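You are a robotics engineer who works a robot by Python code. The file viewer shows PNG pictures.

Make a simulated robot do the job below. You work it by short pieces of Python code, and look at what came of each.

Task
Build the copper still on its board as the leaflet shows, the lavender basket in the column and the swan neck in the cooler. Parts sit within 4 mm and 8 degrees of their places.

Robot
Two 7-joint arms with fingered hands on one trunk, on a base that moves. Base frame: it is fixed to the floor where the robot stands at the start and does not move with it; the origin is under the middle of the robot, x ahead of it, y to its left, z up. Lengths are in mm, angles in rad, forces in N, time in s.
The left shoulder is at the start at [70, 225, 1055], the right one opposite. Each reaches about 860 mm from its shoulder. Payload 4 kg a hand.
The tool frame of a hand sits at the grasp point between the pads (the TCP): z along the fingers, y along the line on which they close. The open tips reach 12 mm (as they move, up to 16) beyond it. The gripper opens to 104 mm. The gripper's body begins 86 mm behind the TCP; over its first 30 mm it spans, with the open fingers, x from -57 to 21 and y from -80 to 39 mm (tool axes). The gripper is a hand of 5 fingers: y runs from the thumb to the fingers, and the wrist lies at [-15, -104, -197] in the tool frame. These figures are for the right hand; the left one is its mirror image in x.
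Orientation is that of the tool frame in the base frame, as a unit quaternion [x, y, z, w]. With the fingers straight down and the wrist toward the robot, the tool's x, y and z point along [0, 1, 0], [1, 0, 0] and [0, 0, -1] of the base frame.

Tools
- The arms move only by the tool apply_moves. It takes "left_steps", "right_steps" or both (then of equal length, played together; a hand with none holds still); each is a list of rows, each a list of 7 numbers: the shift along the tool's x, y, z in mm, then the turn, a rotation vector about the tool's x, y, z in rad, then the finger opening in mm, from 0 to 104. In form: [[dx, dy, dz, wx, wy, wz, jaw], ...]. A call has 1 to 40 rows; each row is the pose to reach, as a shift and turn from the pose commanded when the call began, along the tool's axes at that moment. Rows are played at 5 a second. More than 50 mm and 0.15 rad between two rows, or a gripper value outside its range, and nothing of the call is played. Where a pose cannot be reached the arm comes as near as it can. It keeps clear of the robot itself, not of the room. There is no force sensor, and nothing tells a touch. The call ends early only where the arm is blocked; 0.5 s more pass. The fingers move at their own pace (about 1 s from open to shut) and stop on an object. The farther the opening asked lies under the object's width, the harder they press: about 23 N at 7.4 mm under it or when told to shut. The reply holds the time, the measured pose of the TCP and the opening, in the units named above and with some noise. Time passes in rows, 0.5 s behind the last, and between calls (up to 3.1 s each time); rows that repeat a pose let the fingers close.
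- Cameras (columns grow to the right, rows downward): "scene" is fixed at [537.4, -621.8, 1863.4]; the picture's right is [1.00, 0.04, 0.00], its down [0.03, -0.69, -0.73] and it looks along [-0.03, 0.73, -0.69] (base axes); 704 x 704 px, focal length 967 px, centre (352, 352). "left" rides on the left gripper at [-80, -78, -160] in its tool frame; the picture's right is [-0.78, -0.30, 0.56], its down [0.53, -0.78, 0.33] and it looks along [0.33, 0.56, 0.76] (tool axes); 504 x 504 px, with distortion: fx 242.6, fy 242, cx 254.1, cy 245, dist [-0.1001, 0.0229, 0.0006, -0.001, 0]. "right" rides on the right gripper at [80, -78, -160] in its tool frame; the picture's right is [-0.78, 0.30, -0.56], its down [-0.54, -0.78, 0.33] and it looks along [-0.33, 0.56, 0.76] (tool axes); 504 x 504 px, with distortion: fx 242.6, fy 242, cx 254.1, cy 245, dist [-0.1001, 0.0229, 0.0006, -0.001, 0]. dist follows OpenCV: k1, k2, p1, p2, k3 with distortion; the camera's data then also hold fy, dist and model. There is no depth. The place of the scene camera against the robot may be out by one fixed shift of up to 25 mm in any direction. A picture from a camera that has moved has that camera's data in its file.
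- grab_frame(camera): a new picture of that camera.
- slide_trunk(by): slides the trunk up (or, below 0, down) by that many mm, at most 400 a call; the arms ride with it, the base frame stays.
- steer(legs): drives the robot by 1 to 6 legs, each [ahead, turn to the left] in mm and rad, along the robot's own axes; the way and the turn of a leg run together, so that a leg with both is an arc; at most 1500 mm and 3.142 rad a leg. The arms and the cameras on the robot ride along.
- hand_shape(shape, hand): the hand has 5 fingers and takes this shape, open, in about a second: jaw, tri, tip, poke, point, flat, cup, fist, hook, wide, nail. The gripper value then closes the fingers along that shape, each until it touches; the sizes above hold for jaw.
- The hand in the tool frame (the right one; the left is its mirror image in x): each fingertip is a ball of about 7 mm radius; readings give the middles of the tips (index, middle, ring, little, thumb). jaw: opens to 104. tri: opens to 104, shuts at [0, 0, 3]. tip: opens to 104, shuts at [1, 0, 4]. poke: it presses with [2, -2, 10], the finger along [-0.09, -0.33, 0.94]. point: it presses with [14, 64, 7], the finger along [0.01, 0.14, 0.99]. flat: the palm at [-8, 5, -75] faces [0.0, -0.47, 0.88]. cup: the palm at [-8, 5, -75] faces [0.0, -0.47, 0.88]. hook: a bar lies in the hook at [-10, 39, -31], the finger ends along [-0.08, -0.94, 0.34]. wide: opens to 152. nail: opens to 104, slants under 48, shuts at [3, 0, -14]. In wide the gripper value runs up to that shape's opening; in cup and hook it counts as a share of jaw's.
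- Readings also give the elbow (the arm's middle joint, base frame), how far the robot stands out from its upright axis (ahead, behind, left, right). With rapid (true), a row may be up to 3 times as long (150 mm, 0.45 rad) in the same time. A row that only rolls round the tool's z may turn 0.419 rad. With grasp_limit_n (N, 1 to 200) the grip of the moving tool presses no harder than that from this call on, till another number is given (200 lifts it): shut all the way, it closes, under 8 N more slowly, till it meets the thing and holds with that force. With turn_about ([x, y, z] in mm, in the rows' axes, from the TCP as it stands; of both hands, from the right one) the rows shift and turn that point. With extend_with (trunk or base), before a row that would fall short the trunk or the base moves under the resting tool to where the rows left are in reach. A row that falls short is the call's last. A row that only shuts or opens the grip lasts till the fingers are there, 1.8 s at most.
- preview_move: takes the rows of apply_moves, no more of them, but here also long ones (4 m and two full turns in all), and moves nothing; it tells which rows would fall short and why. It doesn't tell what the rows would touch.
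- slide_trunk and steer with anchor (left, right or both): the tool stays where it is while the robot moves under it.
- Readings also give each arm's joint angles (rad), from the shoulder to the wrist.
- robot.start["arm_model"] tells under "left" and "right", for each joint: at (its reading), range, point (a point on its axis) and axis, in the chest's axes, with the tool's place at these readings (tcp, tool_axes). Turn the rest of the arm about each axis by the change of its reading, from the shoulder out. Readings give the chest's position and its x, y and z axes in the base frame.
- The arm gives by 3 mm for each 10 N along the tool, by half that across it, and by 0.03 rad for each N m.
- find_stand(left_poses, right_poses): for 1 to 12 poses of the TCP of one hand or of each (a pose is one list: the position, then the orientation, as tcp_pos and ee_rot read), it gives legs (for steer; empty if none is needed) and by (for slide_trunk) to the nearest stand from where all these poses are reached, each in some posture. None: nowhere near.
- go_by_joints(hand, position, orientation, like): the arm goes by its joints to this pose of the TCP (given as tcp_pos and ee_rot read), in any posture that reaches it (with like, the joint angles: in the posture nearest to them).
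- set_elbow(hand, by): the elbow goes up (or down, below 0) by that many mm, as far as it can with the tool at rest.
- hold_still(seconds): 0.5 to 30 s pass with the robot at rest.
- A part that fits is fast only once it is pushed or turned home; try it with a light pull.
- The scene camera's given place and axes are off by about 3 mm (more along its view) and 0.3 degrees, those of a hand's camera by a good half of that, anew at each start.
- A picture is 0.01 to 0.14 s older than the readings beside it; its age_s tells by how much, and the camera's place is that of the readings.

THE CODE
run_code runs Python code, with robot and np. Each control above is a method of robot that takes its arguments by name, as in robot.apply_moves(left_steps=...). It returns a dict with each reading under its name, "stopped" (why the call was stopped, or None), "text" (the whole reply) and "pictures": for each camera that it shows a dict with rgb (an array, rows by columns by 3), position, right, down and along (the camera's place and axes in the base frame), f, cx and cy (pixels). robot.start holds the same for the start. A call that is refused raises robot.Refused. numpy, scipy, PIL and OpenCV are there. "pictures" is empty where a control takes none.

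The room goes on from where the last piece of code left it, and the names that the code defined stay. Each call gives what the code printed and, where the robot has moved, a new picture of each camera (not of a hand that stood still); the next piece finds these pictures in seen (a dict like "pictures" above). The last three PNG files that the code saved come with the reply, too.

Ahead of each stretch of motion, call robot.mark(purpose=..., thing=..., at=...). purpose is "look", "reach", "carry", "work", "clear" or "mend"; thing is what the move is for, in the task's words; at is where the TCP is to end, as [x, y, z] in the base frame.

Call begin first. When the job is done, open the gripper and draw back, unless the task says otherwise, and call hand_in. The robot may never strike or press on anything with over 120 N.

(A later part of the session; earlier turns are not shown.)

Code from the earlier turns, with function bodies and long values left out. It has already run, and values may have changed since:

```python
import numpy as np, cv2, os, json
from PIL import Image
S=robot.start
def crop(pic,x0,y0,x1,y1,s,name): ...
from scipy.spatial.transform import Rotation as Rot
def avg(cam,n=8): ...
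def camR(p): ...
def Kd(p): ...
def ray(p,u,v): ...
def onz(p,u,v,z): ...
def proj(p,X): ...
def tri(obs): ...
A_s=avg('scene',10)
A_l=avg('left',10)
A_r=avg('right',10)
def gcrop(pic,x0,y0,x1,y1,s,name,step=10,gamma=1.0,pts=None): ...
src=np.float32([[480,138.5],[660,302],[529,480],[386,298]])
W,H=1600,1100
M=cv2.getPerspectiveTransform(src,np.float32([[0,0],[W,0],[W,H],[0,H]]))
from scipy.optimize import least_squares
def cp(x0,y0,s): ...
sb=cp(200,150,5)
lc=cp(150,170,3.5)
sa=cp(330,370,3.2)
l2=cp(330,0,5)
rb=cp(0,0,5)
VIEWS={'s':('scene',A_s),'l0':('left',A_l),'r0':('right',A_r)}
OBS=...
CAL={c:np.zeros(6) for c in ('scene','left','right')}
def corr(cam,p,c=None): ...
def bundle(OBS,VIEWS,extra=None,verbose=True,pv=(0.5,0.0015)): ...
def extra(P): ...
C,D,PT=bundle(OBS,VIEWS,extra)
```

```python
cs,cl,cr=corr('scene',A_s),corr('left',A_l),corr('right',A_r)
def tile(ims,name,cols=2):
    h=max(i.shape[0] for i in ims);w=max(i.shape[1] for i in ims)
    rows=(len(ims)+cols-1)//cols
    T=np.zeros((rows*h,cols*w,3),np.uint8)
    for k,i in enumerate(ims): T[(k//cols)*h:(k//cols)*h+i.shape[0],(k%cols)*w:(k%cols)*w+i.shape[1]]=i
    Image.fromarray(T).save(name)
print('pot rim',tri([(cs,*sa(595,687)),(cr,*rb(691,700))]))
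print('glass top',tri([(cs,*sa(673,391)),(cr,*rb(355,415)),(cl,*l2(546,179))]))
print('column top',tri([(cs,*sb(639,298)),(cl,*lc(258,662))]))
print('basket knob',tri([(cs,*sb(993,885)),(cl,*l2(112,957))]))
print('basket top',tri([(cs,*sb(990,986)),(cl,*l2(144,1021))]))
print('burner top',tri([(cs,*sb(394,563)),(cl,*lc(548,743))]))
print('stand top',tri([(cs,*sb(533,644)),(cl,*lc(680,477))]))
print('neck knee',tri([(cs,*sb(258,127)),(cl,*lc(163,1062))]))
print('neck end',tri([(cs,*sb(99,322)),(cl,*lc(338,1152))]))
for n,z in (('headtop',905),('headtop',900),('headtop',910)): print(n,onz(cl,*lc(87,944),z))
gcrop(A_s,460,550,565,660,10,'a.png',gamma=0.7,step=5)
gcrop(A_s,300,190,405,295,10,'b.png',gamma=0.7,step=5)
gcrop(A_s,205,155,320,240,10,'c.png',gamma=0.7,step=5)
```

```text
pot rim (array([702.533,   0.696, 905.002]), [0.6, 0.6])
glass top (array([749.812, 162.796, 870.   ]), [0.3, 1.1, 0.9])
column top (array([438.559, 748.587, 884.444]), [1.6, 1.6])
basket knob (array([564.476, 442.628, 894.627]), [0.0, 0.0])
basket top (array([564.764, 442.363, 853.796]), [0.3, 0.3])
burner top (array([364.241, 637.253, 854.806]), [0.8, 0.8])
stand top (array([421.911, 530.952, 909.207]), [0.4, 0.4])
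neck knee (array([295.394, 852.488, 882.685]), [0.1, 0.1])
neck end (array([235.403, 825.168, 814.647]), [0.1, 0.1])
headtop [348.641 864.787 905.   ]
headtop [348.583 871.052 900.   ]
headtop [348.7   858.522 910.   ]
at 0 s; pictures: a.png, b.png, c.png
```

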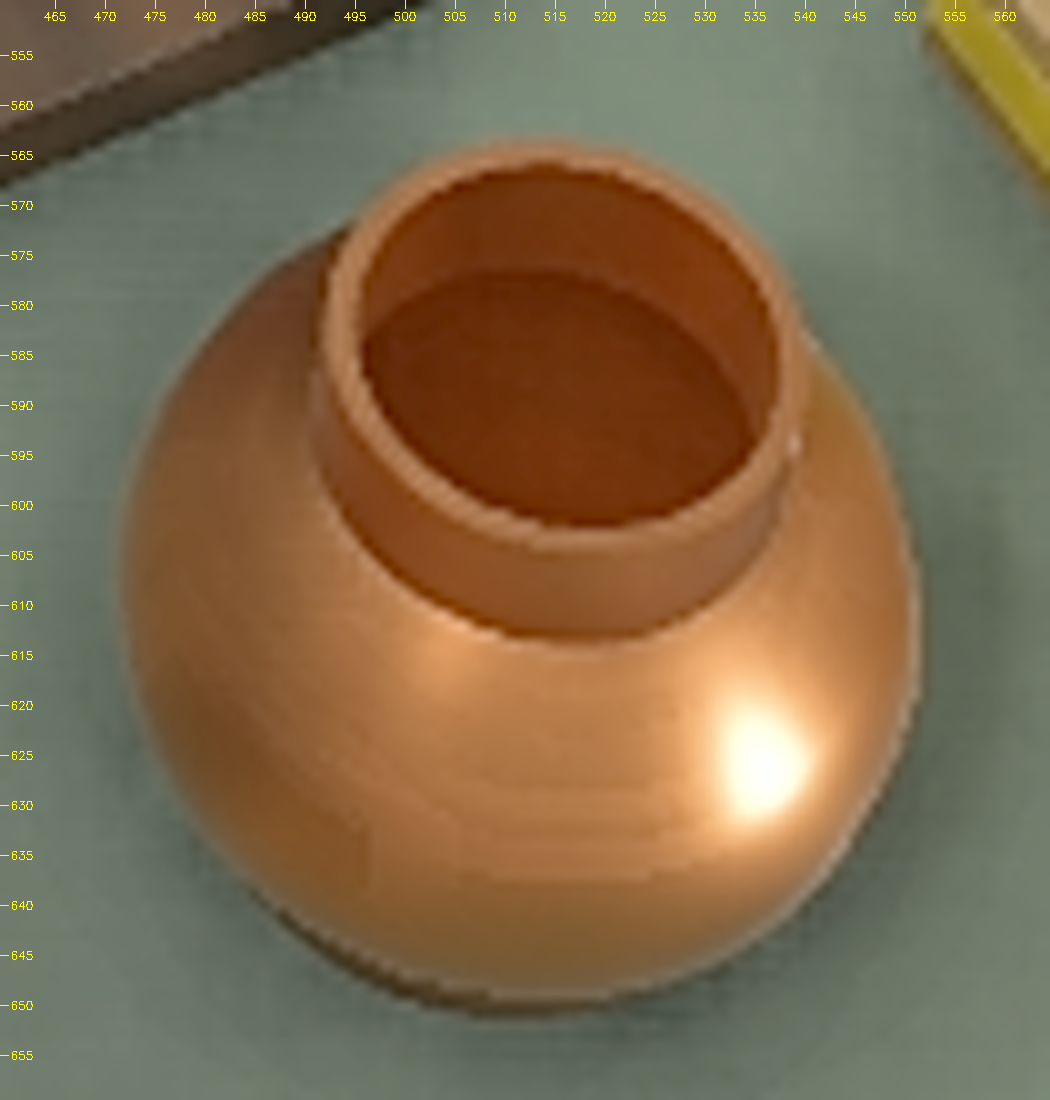

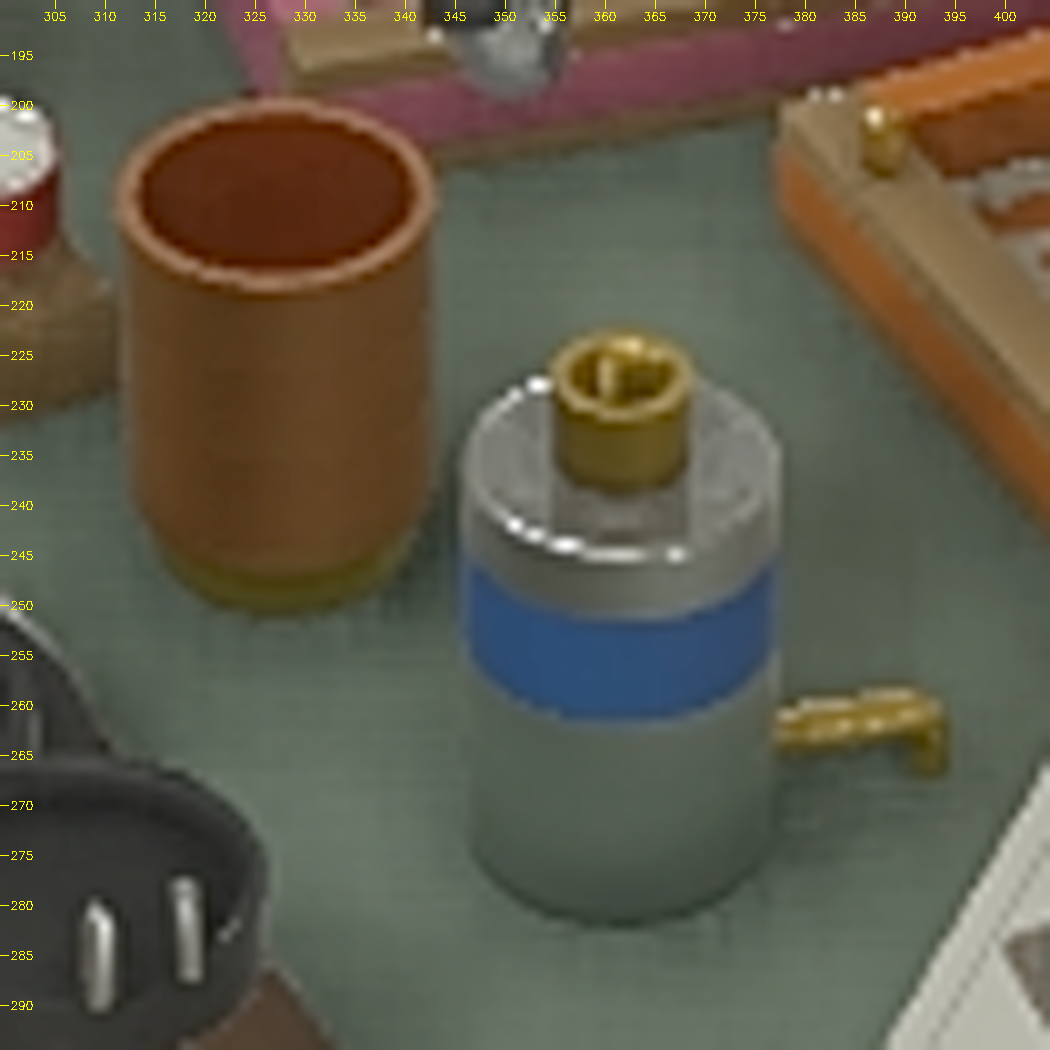

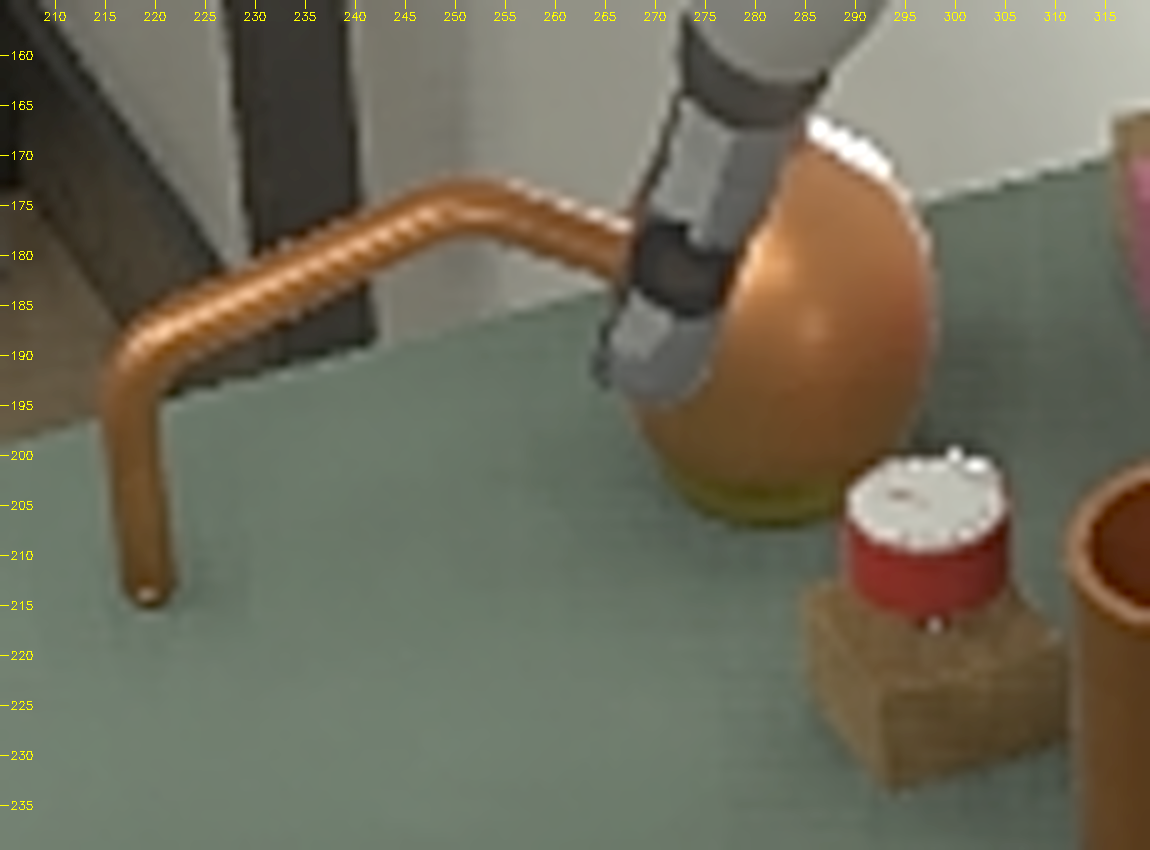

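```python
def fitcirc(obs,init,fix=()):
    init=np.array(init,float); free=[i for i in range(4) if 'xyzr'[i] not in fix]
    def res(a):
        c=init.copy();c[free]=a;r=[]
        t=np.linspace(0,2*np.pi,721)
        ring=np.c_[c[0]+c[3]*np.cos(t),c[1]+c[3]*np.sin(t),np.full(len(t),c[2])]
        for p,pts in obs:
            uv=proj(p,ring); ce=uv.mean(0)
            for q in pts:
                d=np.linalg.norm(uv-q,axis=1);i=min(int(np.argmin(d)),719);tg=uv[i+1]-uv[i];n=np.array([tg[1],-tg[0]]);n/=np.linalg.norm(n)
                r.append((q-uv[i])@n)
        return np.array(r)
    s=least_squares(res,init[free],diff_step=None,x_scale=1);c=init.copy();c[free]=s.x
    return np.round(c,1),round(float(np.sqrt(np.mean(s.fun**2))),2)
def PP(f,L): return [np.array(f(*a)) for a in L]
f=cp(460,550,10)
po=fitcirc([(cs,PP(f,[(545,139),(400,183),(323,330),(380,465),(590,552),(807,370),(760,240),(660,163)])),(cr,PP(rb,[(609,682),(773,715),(670,636),(715,768)]))],[702,0,905,28]);print('pot outer',po)
x,y,z,_=po[0]
print('pot inner',fitcirc([(cs,PP(f,[(545,162),(420,203),(358,330),(400,450),(500,513),(590,530),(700,497),(783,370),(740,260),(650,187)]))],[x,y,z,25],'z'))
print('pot floor',fitcirc([(cs,PP(f,[(520,267),(620,285),(700,330),(750,400),(420,290),(365,345)]))],[x,y,z-15,25],'xy'))
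print('pot neck bottom',fitcirc([(cs,PP(f,[(580,646),(480,630),(400,590),(330,505),(680,625),(760,555)]))],[x,y,z-15,28],'xy'))
print('pot base',fitcirc([(cs,PP(f,[(510,1020),(430,1010),(340,965),(280,915),(580,1012)]))],[x,y,820,33],'xy'),fitcirc([(cs,PP(f,[(510,1020),(430,1010),(340,965),(280,915),(580,1012)]))],[x,y,820,33],'xyz'))
print('pot belly',fitcirc([(cs,PP(f,[(120,570),(920,630)]))],[x,y,855,45],'xyz'))
f=cp(300,190,10)
co=fitcirc([(cs,PP(f,[(275,96),(116,195),(437,190),(280,293),(170,120),(385,122)])),(cl,PP(lc,[(211,655),(255,715),(304,672),(222,695),(290,700)]))],[438,748,890,27]);print('col outer',co)
x,y,z,r=co[0]
print('col inner',fitcirc([(cs,PP(f,[(275,112),(137,195),(418,190),(280,272)]))],[x,y,z,24],'z'))
print('col body bot',fitcirc([(cs,PP(f,[(275,575),(180,545),(370,550)]))],[x,y,830,r],'xyr'))
print('col spigot bot',fitcirc([(cs,PP(f,[(275,615),(190,590),(360,595)]))],[x,y,820,22],'xy'),fitcirc([(cs,PP(f,[(275,615),(190,590),(360,595)]))],[x,y,820,22],'xyz'))
ck=fitcirc([(cs,PP(f,[(622,329),(551,375),(692,375),(622,420)]))],[501.9,657.8,916.5,11],'z');print('sock',ck)
x,y,z,r=ck[0]
print('sock in',fitcirc([(cs,PP(f,[(622,349),(568,378),(676,378),(622,403)]))],[x,y,z,8],'z'))
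print('sock bot',fitcirc([(cs,PP(f,[(622,493)]))],[x,y,900,r],'xyr'))
print('cool top',fitcirc([(cs,PP(f,[(462,455),(782,455),(622,562)]))],[x,y,900,25],'xy'))
print('cool bot',fitcirc([(cs,PP(f,[(622,926),(472,840),(772,840)]))],[x,y,820,25],'xy'))
for z in (830,835,840,845): print(z,onz(cs,*f(775,727),z),onz(cs,*f(930,703),z))
gcrop(A_s,228,235,372,372,8,'a.png',gamma=0.5,step=5)
gcrop(A_l,255,240,440,450,6,'b.png',gamma=0.5,step=5)
tile([gcrop(A_s,375,318,420,378,10,None,gamma=0.7,step=5),gcrop(A_s,515,475,560,535,10,None,gamma=0.7,step=5),gcrop(A_l,165,375,255,504,5,None,gamma=0.7),gcrop(A_l,335,178,385,235,10,None,gamma=0.7)],'c.png')
```

```text
pot outer (array([702.7,   0.2, 905.8,  27.3]), 0.23)
pot inner (array([702.9,   0. , 905.8,  24. ]), 0.3)
pot floor (array([702.7,   0.2, 886.1,  23.7]), 0.57)
pot neck bottom (array([702.7,   0.2, 886.6,  27.3]), 0.09)
pot base (array([702.7,   0.2, 811.1,  30.7]), 0.34) (array([702.7,   0.2, 820. ,  35.4]), 0.45)
pot belly (array([702.7,   0.2, 855. ,  46.5]), 0.45)
col outer (array([440.1, 738.6, 893.6,  28.1]), 0.29)
col inner (array([440.3, 739. , 893.6,  23.8]), 0.09)
col body bot (array([440.1, 738.6, 834.7,  28.1]), 0.4)
col spigot bot (array([440.1, 738.6, 819.7,  21.2]), 0.11) (array([440.1, 738.6, 820. ,  21.5]), 0.12)
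sock (array([502. , 657.9, 916.5,  11.7]), 0.22)
sock in (array([502.1, 657.4, 916.5,   8.4]), 0.31)
sock bot (array([502. , 657.9, 901.3,  11.7]), 0.0)
cool top (array([502. , 657.9, 898.4,  26.4]), 0.12)
cool bot (array([502. , 657.9, 821.8,  25.5]), 0.38)
830 [528.07  676.806 830.   ] [554.3   684.658 830.   ]
835 [528.149 670.436 835.   ] [554.251 678.25  835.   ]
840 [528.228 664.066 840.   ] [554.202 671.842 840.   ]
845 [528.308 657.697 845.   ] [554.152 665.433 845.   ]
at 0 s; pictures: a.png, b.png, c.png
```

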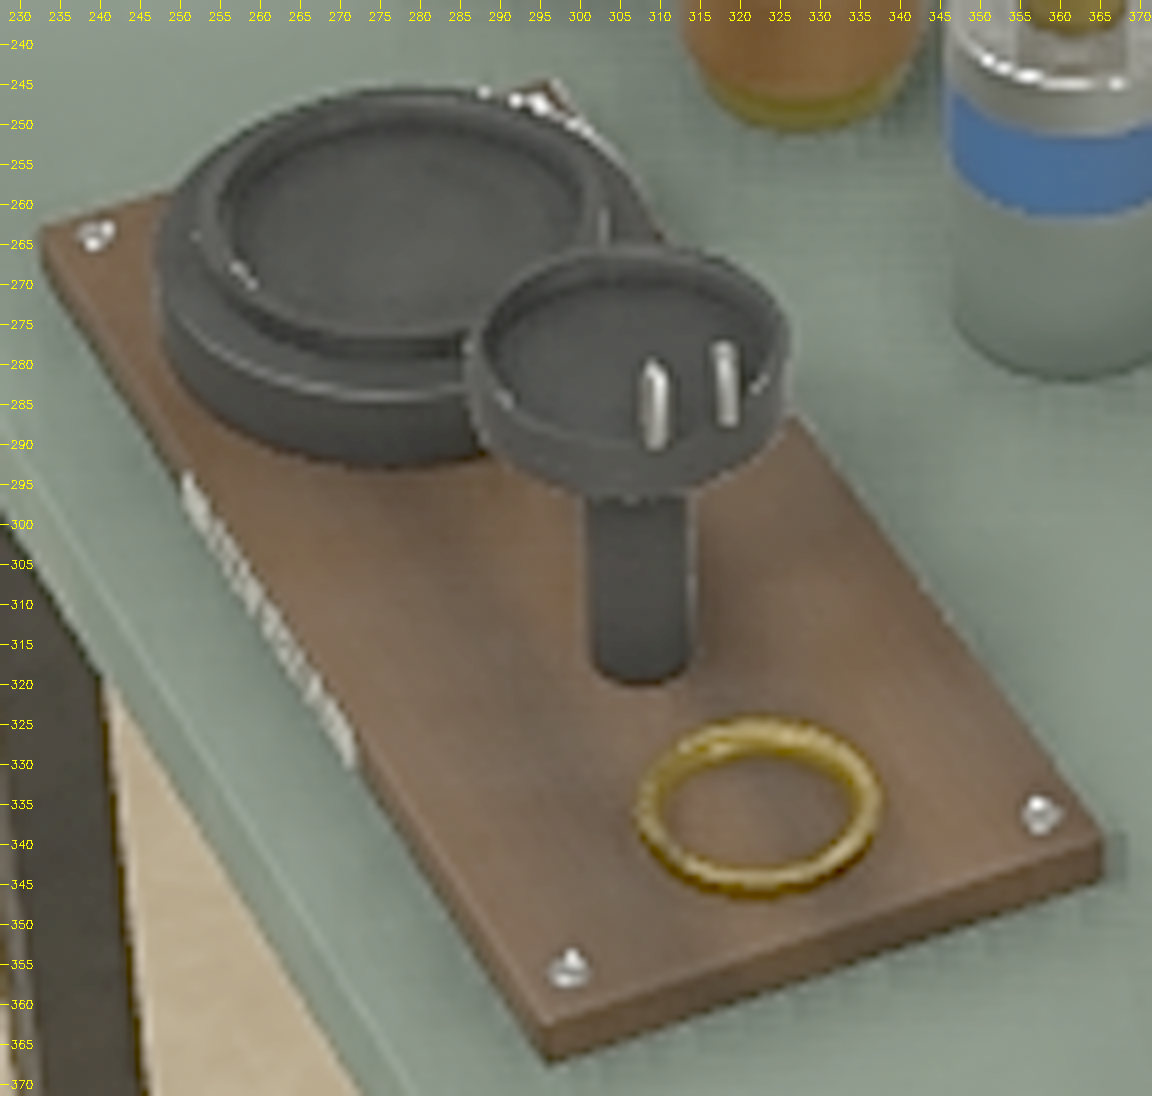

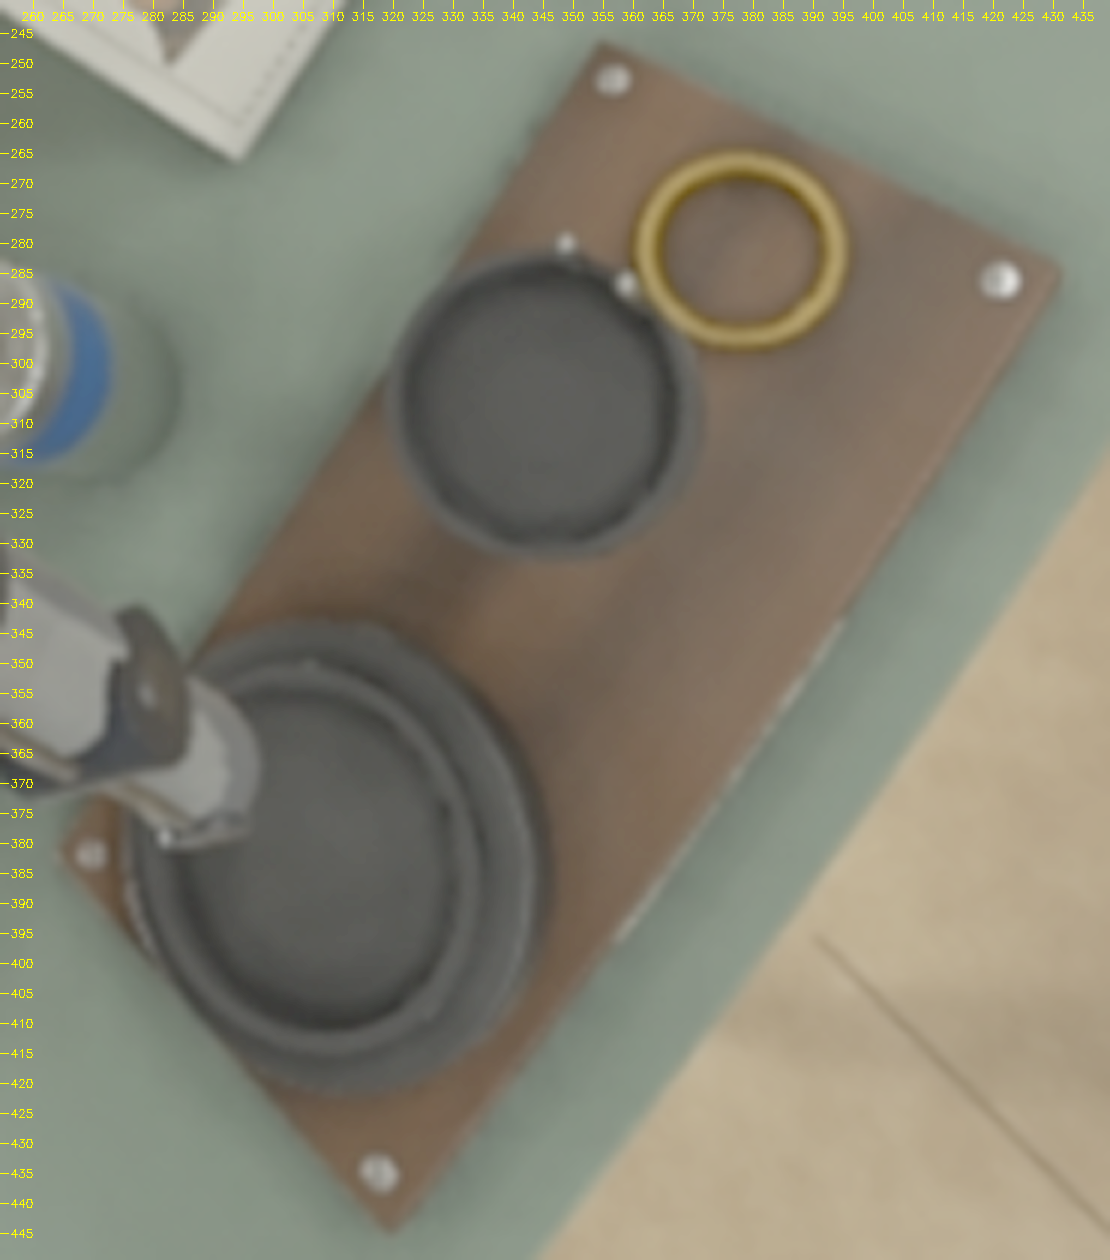

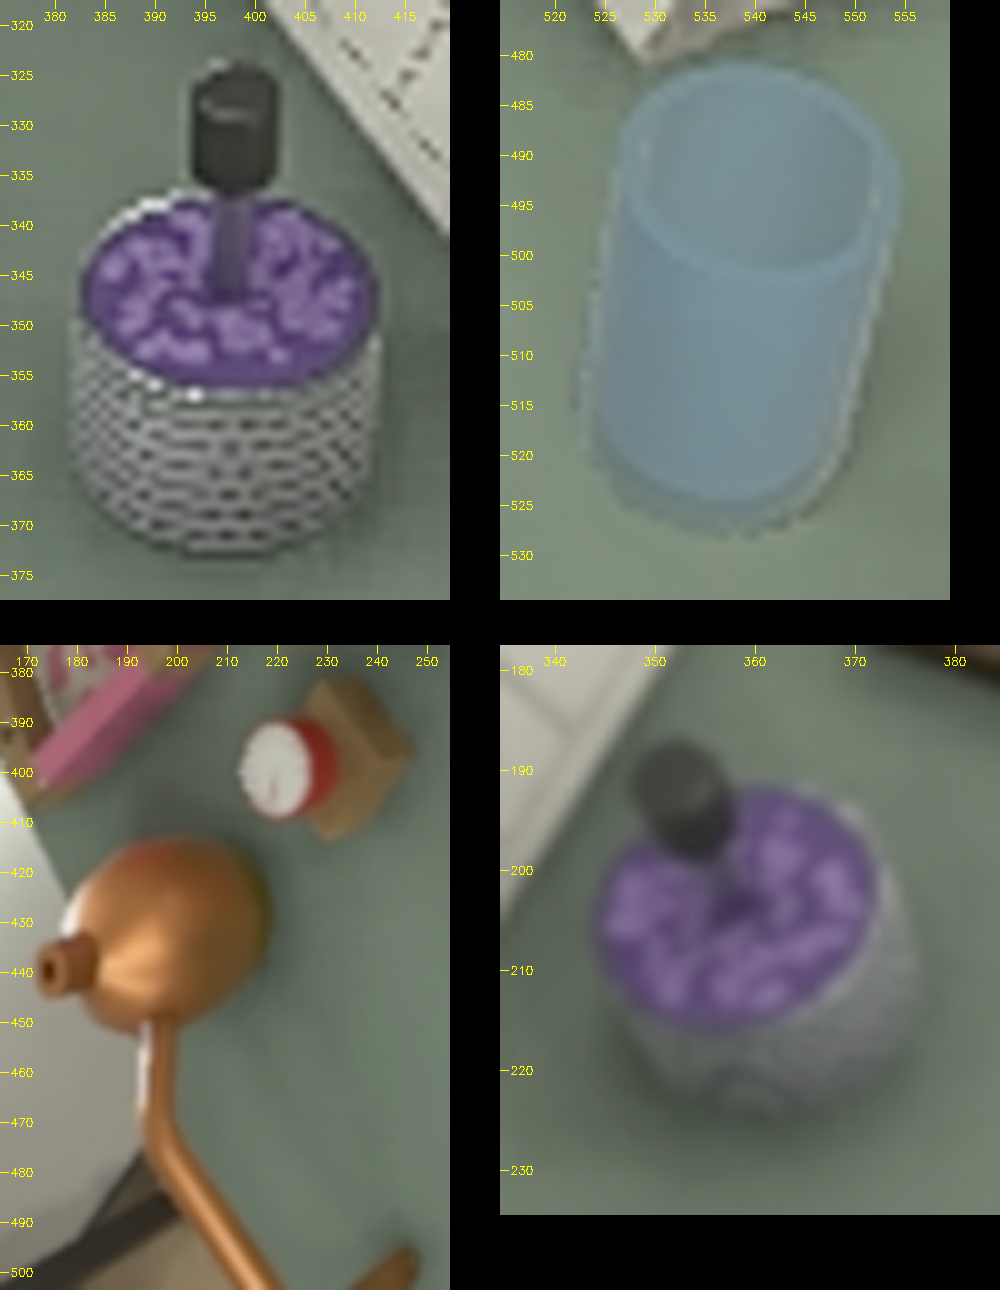

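```python
f=cp(228,235,8);g=cp(255,240,6)
b=fitcirc([(cs,PP(f,[(218,218),(400,107),(585,205),(400,337),(275,140),(520,135),(270,300)])),(cl,PP(g,[(300,688),(455,870),(330,1032),(177,880),(400,745),(415,990),(225,975)]))],[364,637,856,36]);print('burner rim inner',b)
print('burner base top',fitcirc([(cs,PP(f,[(156,265),(400,402),(230,360),(640,200)])),(cl,PP(g,[(535,870),(350,1095),(330,620),(128,890),(490,1020)]))],[364,637,850,50]))
print('burner base bottom',fitcirc([(cs,PP(f,[(400,469),(230,422),(170,355)]))],[b[0][0],b[0][1],832,50],'xy'))
s_=fitcirc([(cs,PP(f,[(482,350),(628,260),(773,345),(630,437),(525,285),(730,285)])),(cl,PP(g,[(402,400),(545,260),(678,405),(545,547),(440,300),(440,505),(645,505)]))],[422,531,909,28]);print('stand rim inner',s_)
print('stand post bottom',fitcirc([(cs,PP(f,[(640,688),(590,655),(692,655)]))],[422,531,832,10],'z'))
print('stand dish bottom',fitcirc([(cs,PP(f,[(630,500),(510,460),(750,455)]))],[s_[0][0],s_[0][1],895,31],'xy'))
print('ring mid',fitcirc([(cs,PP(f,[(648,805),(760,731),(870,800),(760,880)])),(cl,PP(g,[(647,250),(742,162),(836,250),(742,338)]))],[448,482.7,835,22]))
print('ring in',fitcirc([(cs,PP(f,[(661,808),(857,802)])),(cl,PP(g,[(664,250),(742,180),(824,250),(742,326)]))],[448,482.7,835,20],'z'))
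for a in [(547,1022),(1102,838),(40,228)]: print('board corner',onz(cs,*f(*a),832))
for a in [(551,1067),(1102,878)]:print('board bottom',onz(cs,*f(*a),820))
f=cp(375,318,10);g=lambda X,Y:cp(335,178,10)(X-500,Y-645)
k=fitcirc([(cs,PP(f,[(78,295),(230,192),(381,295),(230,392)])),(cl,PP(g,[(594,925),(700,1032),(878,885),(770,783)]))],[564.6,442.4,853,22]);print('basket top',k)
print('basket bottom',fitcirc([(cs,PP(f,[(222,558),(70,440),(378,445),(120,522),(325,525)]))],[564.6,442.4,820,22],'z'))
print('knob top',fitcirc([(cs,PP(f,[(190,90),(279,90),(235,62),(235,120)]))],[564.6,442.4,893,6],'y'))
print('knob bot',fitcirc([(cs,PP(f,[(232,197)]))],[564.6,442.4,880,6.4],'xyr'))
f=lambda X,Y:cp(515,475,10)(X-500,Y)
gl=fitcirc([(cs,PP(f,[(617,165),(745,59),(904,190),(780,287)])),(cr,PP(rb,[(298,405),(340,378),(416,428)])),(cl,PP(l2,[(481,205),(580,137),(612,160)]))],[749.8,162.8,870,18]);print('glass top',gl)
print('glass bottom',fitcirc([(cs,PP(f,[(725,539),(582,420),(850,440)]))],[749.8,162.8,820,18],'z'))
f=cp(205,155,10)
print('thermo top',fitcirc([(cs,PP(f,[(846,505),(1008,500),(927,552),(927,455)]))],[383.7,789.8,864.9,14],'z'))
print('thermo dial bot',fitcirc([(cs,PP(f,[(927,620)]))],[383.7,789.8,850,14.5],'xyr'))
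for a in [(893,795),(1065,745)]:print('block',onz(cs,*f(*a),820))
print('head spigot',fitcirc([(cs,PP(f,[(765,529),(680,497),(840,510)]))],[348,860,820,21.5],'zr'))
print('neck end',onz(cs,*f(148,592),822))
for a in [(181,210),(389,150),(300,365),(476,704)]: print('table',onz(cs,*a,820))
print('leaflet top',tri([(cs,480,138.5),(cl,140,166.5)]))
```

```text
burner rim inner (array([363.8, 638.2, 854.9,  36.8]), 0.69)
burner base top (array([364.5, 637.6, 849.5,  52. ]), 0.47)
burner base bottom (array([363.8, 638.2, 830.1,  50.6]), 0.21)
stand rim inner (array([421.7, 531.7, 909.4,  28.1]), 0.46)
stand post bottom (array([421.5, 530.2, 832. ,  10.2]), 0.0)
stand dish bottom (array([421.7, 531.7, 894.2,  27.6]), 0.2)
ring mid (array([448.4, 483. , 835.6,  21.5]), 0.04)
ring in (array([447.9, 482.9, 835. ,  18.4]), 0.4)
board corner [412.104 424.276 832.   ]
board corner [515.16  480.548 832.   ]
board corner [283.477 660.422 832.   ]
board bottom [412.392 424.377 820.   ]
board bottom [515.232 482.041 820.   ]
basket top (array([565. , 442.8, 854. ,  22.4]), 0.22)
basket bottom (array([565. , 444.3, 820. ,  23.5]), 0.27)
knob top (array([564.2, 442.4, 894.8,   6.5]), 0.04)
knob bot (array([564.6, 442.4, 879.4,   6.4]), 0.0)
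glass top (array([750.6, 162.6, 869.5,  18.3]), 0.36)
glass bottom (array([751.2, 159.4, 820. ,  17.4]), 0.0)
thermo top (array([383.5, 788.9, 864.9,  14.4]), 0.11)
thermo dial bot (array([383.7, 789.8, 849.5,  14.5]), 0.0)
block [377.951 763.34  820.   ]
block [407.347 779.685 820.   ]
head spigot (array([346.9, 866.2, 820. ,  21.5]), 0.26)
neck end [237.29  815.693 822.   ]
table [164.795 826.851 820.   ]
table [ 541.823 1050.256  820.   ]
table [417.264 431.026 820.   ]
table [ 660.283 -102.115  820.   ]
leaflet top (array([ 678.551,  661.2  , 1083.321]), [0.1, 0.1])
at 0 s; pictures: none, as the robot has not moved
```

```python
AM=S['arm_model']
def fk(hand,q,allp=False):
    m=AM[hand];R=np.eye(3);t=np.zeros(3);pts=[];ax=[]
    for i in range(7):
        p=np.array(m['point'][i]);a=np.array(m['axis'][i]);a=a/np.linalg.norm(a)
        pts.append(R@p+t);ax.append(R@a)
        Ri=Rot.from_rotvec(a*(q[i]-m['at'][i])).as_matrix()
        t=t+R@(p-Ri@p);R=R@Ri
    P=R@np.array(m['tcp'])+t;Q=R@np.array(m['tool_axes']).T
    return (P,Q,np.array(pts),np.array(ax)) if allp else (P,Q)
def ik(hand,P,Q,q0,it=60):
    rg=np.array(AM[hand]['range']);q=np.array(q0,float);mid=rg.mean(1);half=(rg[:,1]-rg[:,0])/2
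    for k in range(it):
        p,R,pts,ax=fk(hand,q,True)
        e=np.r_[(P-p)/300,Rot.from_matrix(Q@R.T).as_rotvec()]
        J=np.r_[np.cross(ax,p-pts).T/300,ax.T]
        Ji=J.T@np.linalg.inv(J@J.T+1e-3*np.eye(6))
        gq=-((q-mid)/half)**5*0.15 if k<it-10 else np.zeros(7)
        dq=Ji@e+(np.eye(7)-Ji@J)@gq
        dq*=min(1,0.3/np.abs(dq).max()) if np.abs(dq).max()>0 else 1
        q=np.clip(q+dq,rg[:,0],rg[:,1])
    return q,np.linalg.norm(e)*300,np.min(np.minimum(q-rg[:,0],rg[:,1]-q))
TH=np.radians(28.6);Nn=np.array([np.cos(TH),np.sin(TH),0]);Uu=np.array([np.sin(TH),-np.cos(TH),0]);Zz=np.array([0,0,1.])
def tb(u,n,z): return u*Uu+n*Nn+z*Zz
def un(p): return np.array([p@Uu,p@Nn,p[2]])
def Rdown(phi):
    a=TH+np.radians(phi);y=np.array([np.cos(a),np.sin(a),0]);z=-Zz;return np.c_[np.cross(y,z),y,z]
poses=[('right','pot',tb(336,617,900),-10),('right','potpl',tb(-386,624,930),50),('right','glass',tb(216,736,862),0),('right','glasspl',tb(-210,624,875),15),
('right','bask',tb(-119,707,890),20),('right','baskpl',tb(-386,624,1080),45),
('left','col',tb(-438,740,880),0),('left','colpl',tb(-386,624,990),-15),('left','bask',tb(-119,707,890),-25),('left','baskpl',tb(-386,624,1080),-20),
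('left','cool',tb(-338,755,885),25),('left','coolpl',tb(-265,624,970),-50),('left','head',tb(-594,719,860),-65),('left','headpl',tb(-386,624,1050),29),('left','th',tb(-510,714,862),0),('left','thpl',tb(-386,624,1130),-10)]
def evalstand(u,n,hd,h):
    Rb=Rot.from_euler('z',TH+np.radians(hd)).as_matrix();c=tb(u,n,h);out=[]
    for hand,nm,P,phi in poses:
        q,e,m=ik(hand,Rb.T@(P-c),Rb.T@Rdown(phi),AM['right']['at'] if hand=='right' else [1.3,1.0,-0.6,1.6,1.4,-1.3,0.3])
        out.append(f"{hand[0]}:{nm}:{'X%d'%e if e>2 else '%.2f'%m}/{q[3]:.1f}")
    print((u,n,hd,h),' '.join(out))
for st in [(-150,150,0,1250),(-150,200,0,1250),(-200,170,0,1300),(-120,170,10,1300),(-150,170,0,1150),(-150,170,0,1380),(-200,200,10,1300)]: evalstand(*st)
print(robot.find_stand(left_poses=[list(P)+list(Rot.from_matrix(Rdown(f)).as_quat()) for h,n,P,f in poses if h=='left'],right_poses=[list(P)+list(Rot.from_matrix(Rdown(f)).as_quat()) for h,n,P,f in poses if h=='right'])['text'])
```

```text
(-150, 150, 0, 1250) r:pot:0.67/1.8 r:potpl:0.26/1.4 r:glass:0.94/1.6 r:glasspl:0.60/1.8 r:bask:0.80/1.7 r:baskpl:0.26/1.4 l:col:0.83/1.7 l:colpl:0.28/2.2 l:bask:0.71/1.6 l:baskpl:0.28/2.2 l:cool:0.55/1.6 l:coolpl:0.43/2.1 l:head:0.67/0.9 l:headpl:0.24/2.3 l:th:0.84/1.7 l:thpl:0.28/2.2
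(-150, 200, 0, 1250) r:pot:0.53/2.0 r:potpl:0.28/1.5 r:glass:0.75/1.8 r:glasspl:0.49/1.9 r:bask:0.62/1.9 r:baskpl:0.25/1.6 l:col:0.64/1.9 l:colpl:0.11/2.4 l:bask:0.72/1.8 l:baskpl:0.11/2.4 l:cool:0.47/1.8 l:coolpl:0.26/2.3 l:head:0.74/1.1 l:headpl:0.07/2.4 l:th:0.66/1.8 l:thpl:0.11/2.4
(-200, 170, 0, 1300) r:pot:0.84/1.7 r:potpl:0.42/1.5 r:glass:1.05/1.5 r:glasspl:0.65/1.9 r:bask:0.76/1.8 r:baskpl:0.41/1.7 l:col:0.82/1.7 l:colpl:0.25/2.3 l:bask:0.57/1.5 l:baskpl:0.19/2.3 l:cool:0.54/1.6 l:coolpl:0.44/2.1 l:head:0.81/1.0 l:headpl:0.22/2.3 l:th:0.81/1.7 l:thpl:0.17/2.3
(-120, 170, 10, 1300) r:pot:0.57/1.9 r:potpl:0.38/1.4 r:glass:0.80/1.7 r:glasspl:0.57/1.8 r:bask:0.71/1.8 r:baskpl:0.38/1.6 l:col:1.03/1.5 l:colpl:0.41/2.1 l:bask:0.57/1.5 l:baskpl:0.37/2.1 l:cool:0.68/1.4 l:coolpl:0.56/2.0 l:head:0.09/0.1 l:headpl:0.33/2.2 l:th:1.06/1.5 l:thpl:0.33/2.2
(-150, 170, 0, 1150) r:pot:0.51/2.0 r:potpl:0.27/1.5 r:glass:0.72/1.8 r:glasspl:0.51/2.0 r:bask:0.62/1.9 r:baskpl:0.25/1.4 l:col:0.63/1.9 l:colpl:0.20/2.3 l:bask:0.68/1.8 l:baskpl:0.30/2.2 l:cool:0.43/1.8 l:coolpl:0.32/2.2 l:head:0.60/1.2 l:headpl:0.23/2.3 l:th:0.63/1.9 l:thpl:0.35/2.2
(-150, 170, 0, 1380) r:pot:0.89/1.6 r:potpl:0.23/1.2 r:glass:1.19/1.3 r:glasspl:0.61/1.5 r:bask:0.81/1.5 r:baskpl:0.26/1.5 l:col:1.06/1.5 l:colpl:0.40/2.1 l:bask:0.64/1.4 l:baskpl:0.27/2.2 l:cool:0.77/1.4 l:coolpl:0.56/2.0 l:head:0.27/0.3 l:headpl:0.28/2.2 l:th:1.10/1.4 l:thpl:0.19/2.3
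(-200, 200, 10, 1300) r:pot:0.73/1.8 r:potpl:0.62/1.8 r:glass:0.85/1.7 r:glasspl:0.45/2.1 r:bask:0.52/2.0 r:baskpl:0.60/1.9 l:col:0.86/1.7 l:colpl:0.28/2.2 l:bask:0.40/1.4 l:baskpl:0.23/2.3 l:cool:0.54/1.5 l:coolpl:0.48/2.0 l:head:0.79/1.0 l:headpl:0.26/2.3 l:th:0.84/1.7 l:thpl:0.20/2.3
legs: [[0.0, 1.326], [309.2, 0.0], [0.0, -1.065]]
by: 0.0
at 0 s; pictures: scene
```

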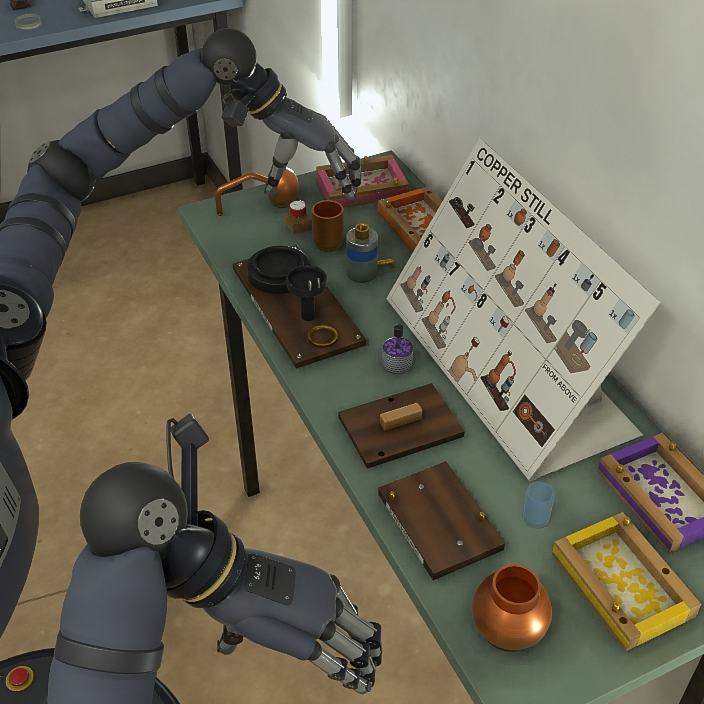

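```python
evalstand(-185,145,2,1290)
tgt=tb(-185,145,0);a=np.arctan2(tgt[1],tgt[0]);L=np.linalg.norm(tgt);print(tgt,a,L)
robot.mark(purpose="reach",thing="copper pot (stand before the board)",at=[560,270,1340])
r=robot.slide_trunk(by=235);print(r['stopped'])
r=robot.steer(legs=[[0,float(a)],[float(L),0],[0,float(TH+np.radians(2)-a)]]);print(r['text'])
```

```text
(-185, 145, 2, 1290) r:pot:0.83/1.7 r:potpl:0.40/1.4 r:glass:1.07/1.4 r:glasspl:0.68/1.8 r:bask:0.82/1.7 r:baskpl:0.41/1.6 l:col:0.94/1.6 l:colpl:0.35/2.2 l:bask:0.54/1.4 l:baskpl:0.31/2.2 l:cool:0.59/1.5 l:coolpl:0.54/2.0 l:head:0.74/0.8 l:headpl:0.30/2.2 l:th:0.93/1.6 l:thpl:0.29/2.2
[ 38.75  231.837   0.   ] 1.4051859980479293 235.05318547086316
None
t: 11.1
left_tcp_pos: [125.5, 934.6, 1286.9]
left_ee_rot: [0.497, 0.868, 0.0, 0.0]
left_finger_gap: 103.5
left_shape: jaw
left_fingertips: [[-6.0, 58.6, 3.1], [11.0, 58.6, 4.7], [27.8, 60.0, -0.5], [42.9, 57.1, -19.3], [0.0, -58.9, 1.7]]
left_joint angles: [1.175, 1.618, -0.562, 1.597, 1.611, -1.536, 0.0]
left_elbow: [-179.8, 747.7, 1306.4]
right_tcp_pos: [549.3, 302.7, 1339.1]
right_ee_rot: [0.498, 0.867, 0.0, 0.0]
right_finger_gap: 103.9
right_shape: jaw
right_fingertips: [[5.6, 58.3, 2.9], [-11.3, 59.0, 4.0], [-27.8, 58.7, -0.2], [-42.7, 57.1, -19.9], [-0.7, -59.5, 2.4]]
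right_joint angles: [1.696, 0.761, -0.85, 1.957, 1.332, -2.014, 1.009]
right_elbow: [533.3, 8.8, 1332.6]
trunk travel left (down, up): [-784.0, 156.0]
robot x, y, heading: [36.3, 226.9, 0.527]
stands out: [553.0, 270.0, 624.0, 520.0]
chest position: [37.6, 232.6, 1289.1]
chest axes: [[0.8623, 0.5064, 0.0], [-0.5064, 0.8623, -0.0006], [-0.0003, 0.0005, 1.0]]
at 11 s; pictures: scene, right, left
```

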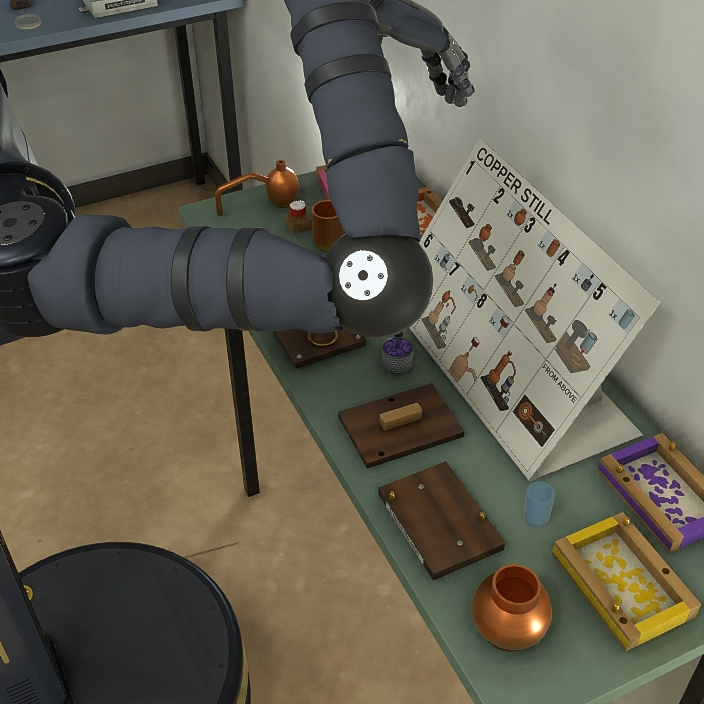

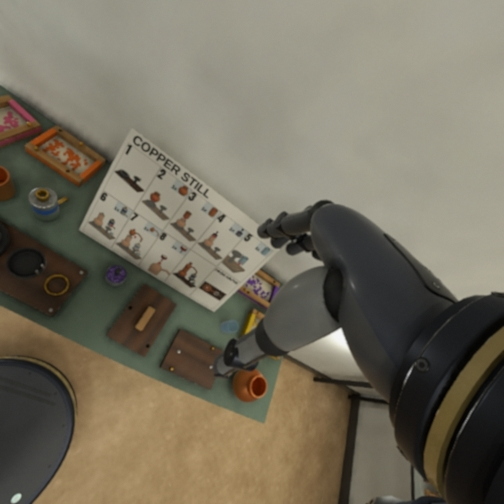

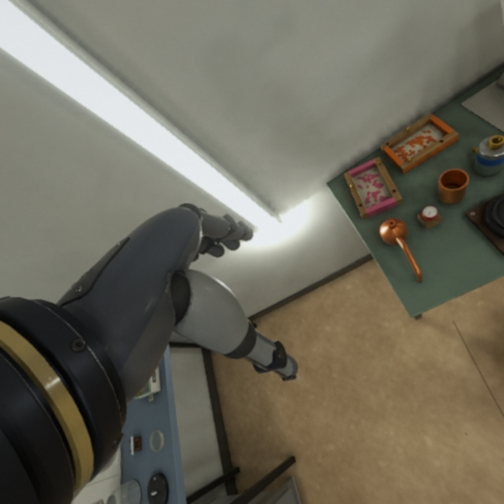

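```python
B_s=avg('scene',8);B_l=avg('left',8);B_r=avg('right',8)
robot.mark(purpose="reach",thing="copper pot",at=[702.7,0.2,900])
r=robot.hand_shape(shape='tri',hand='right');ST=r
print(r['right_fingertips'],r['right_finger_gap'])
allp=np.array(list(PT.values()))
gcrop(B_r,0,170,290,420,4,'a.png',gamma=0.7,pts=[(proj(corr('right',B_r),allp),(255,0,0))])
gcrop(B_l,360,120,504,300,7,'b.png',gamma=0.7,pts=[(proj(corr('left',B_l),allp),(255,0,0))])
gcrop(B_s,205,150,320,240,10,'c.png',gamma=0.7,step=5)
```

```text
[[7.5, 57.0, 2.7], [-9.4, 58.7, 3.4], [-25.7, -7.1, -53.3], [-36.3, -9.0, -56.1], [-0.7, -59.5, 2.4]] 102.2
at 12 s; pictures: scene, a.png, b.png, c.png
```

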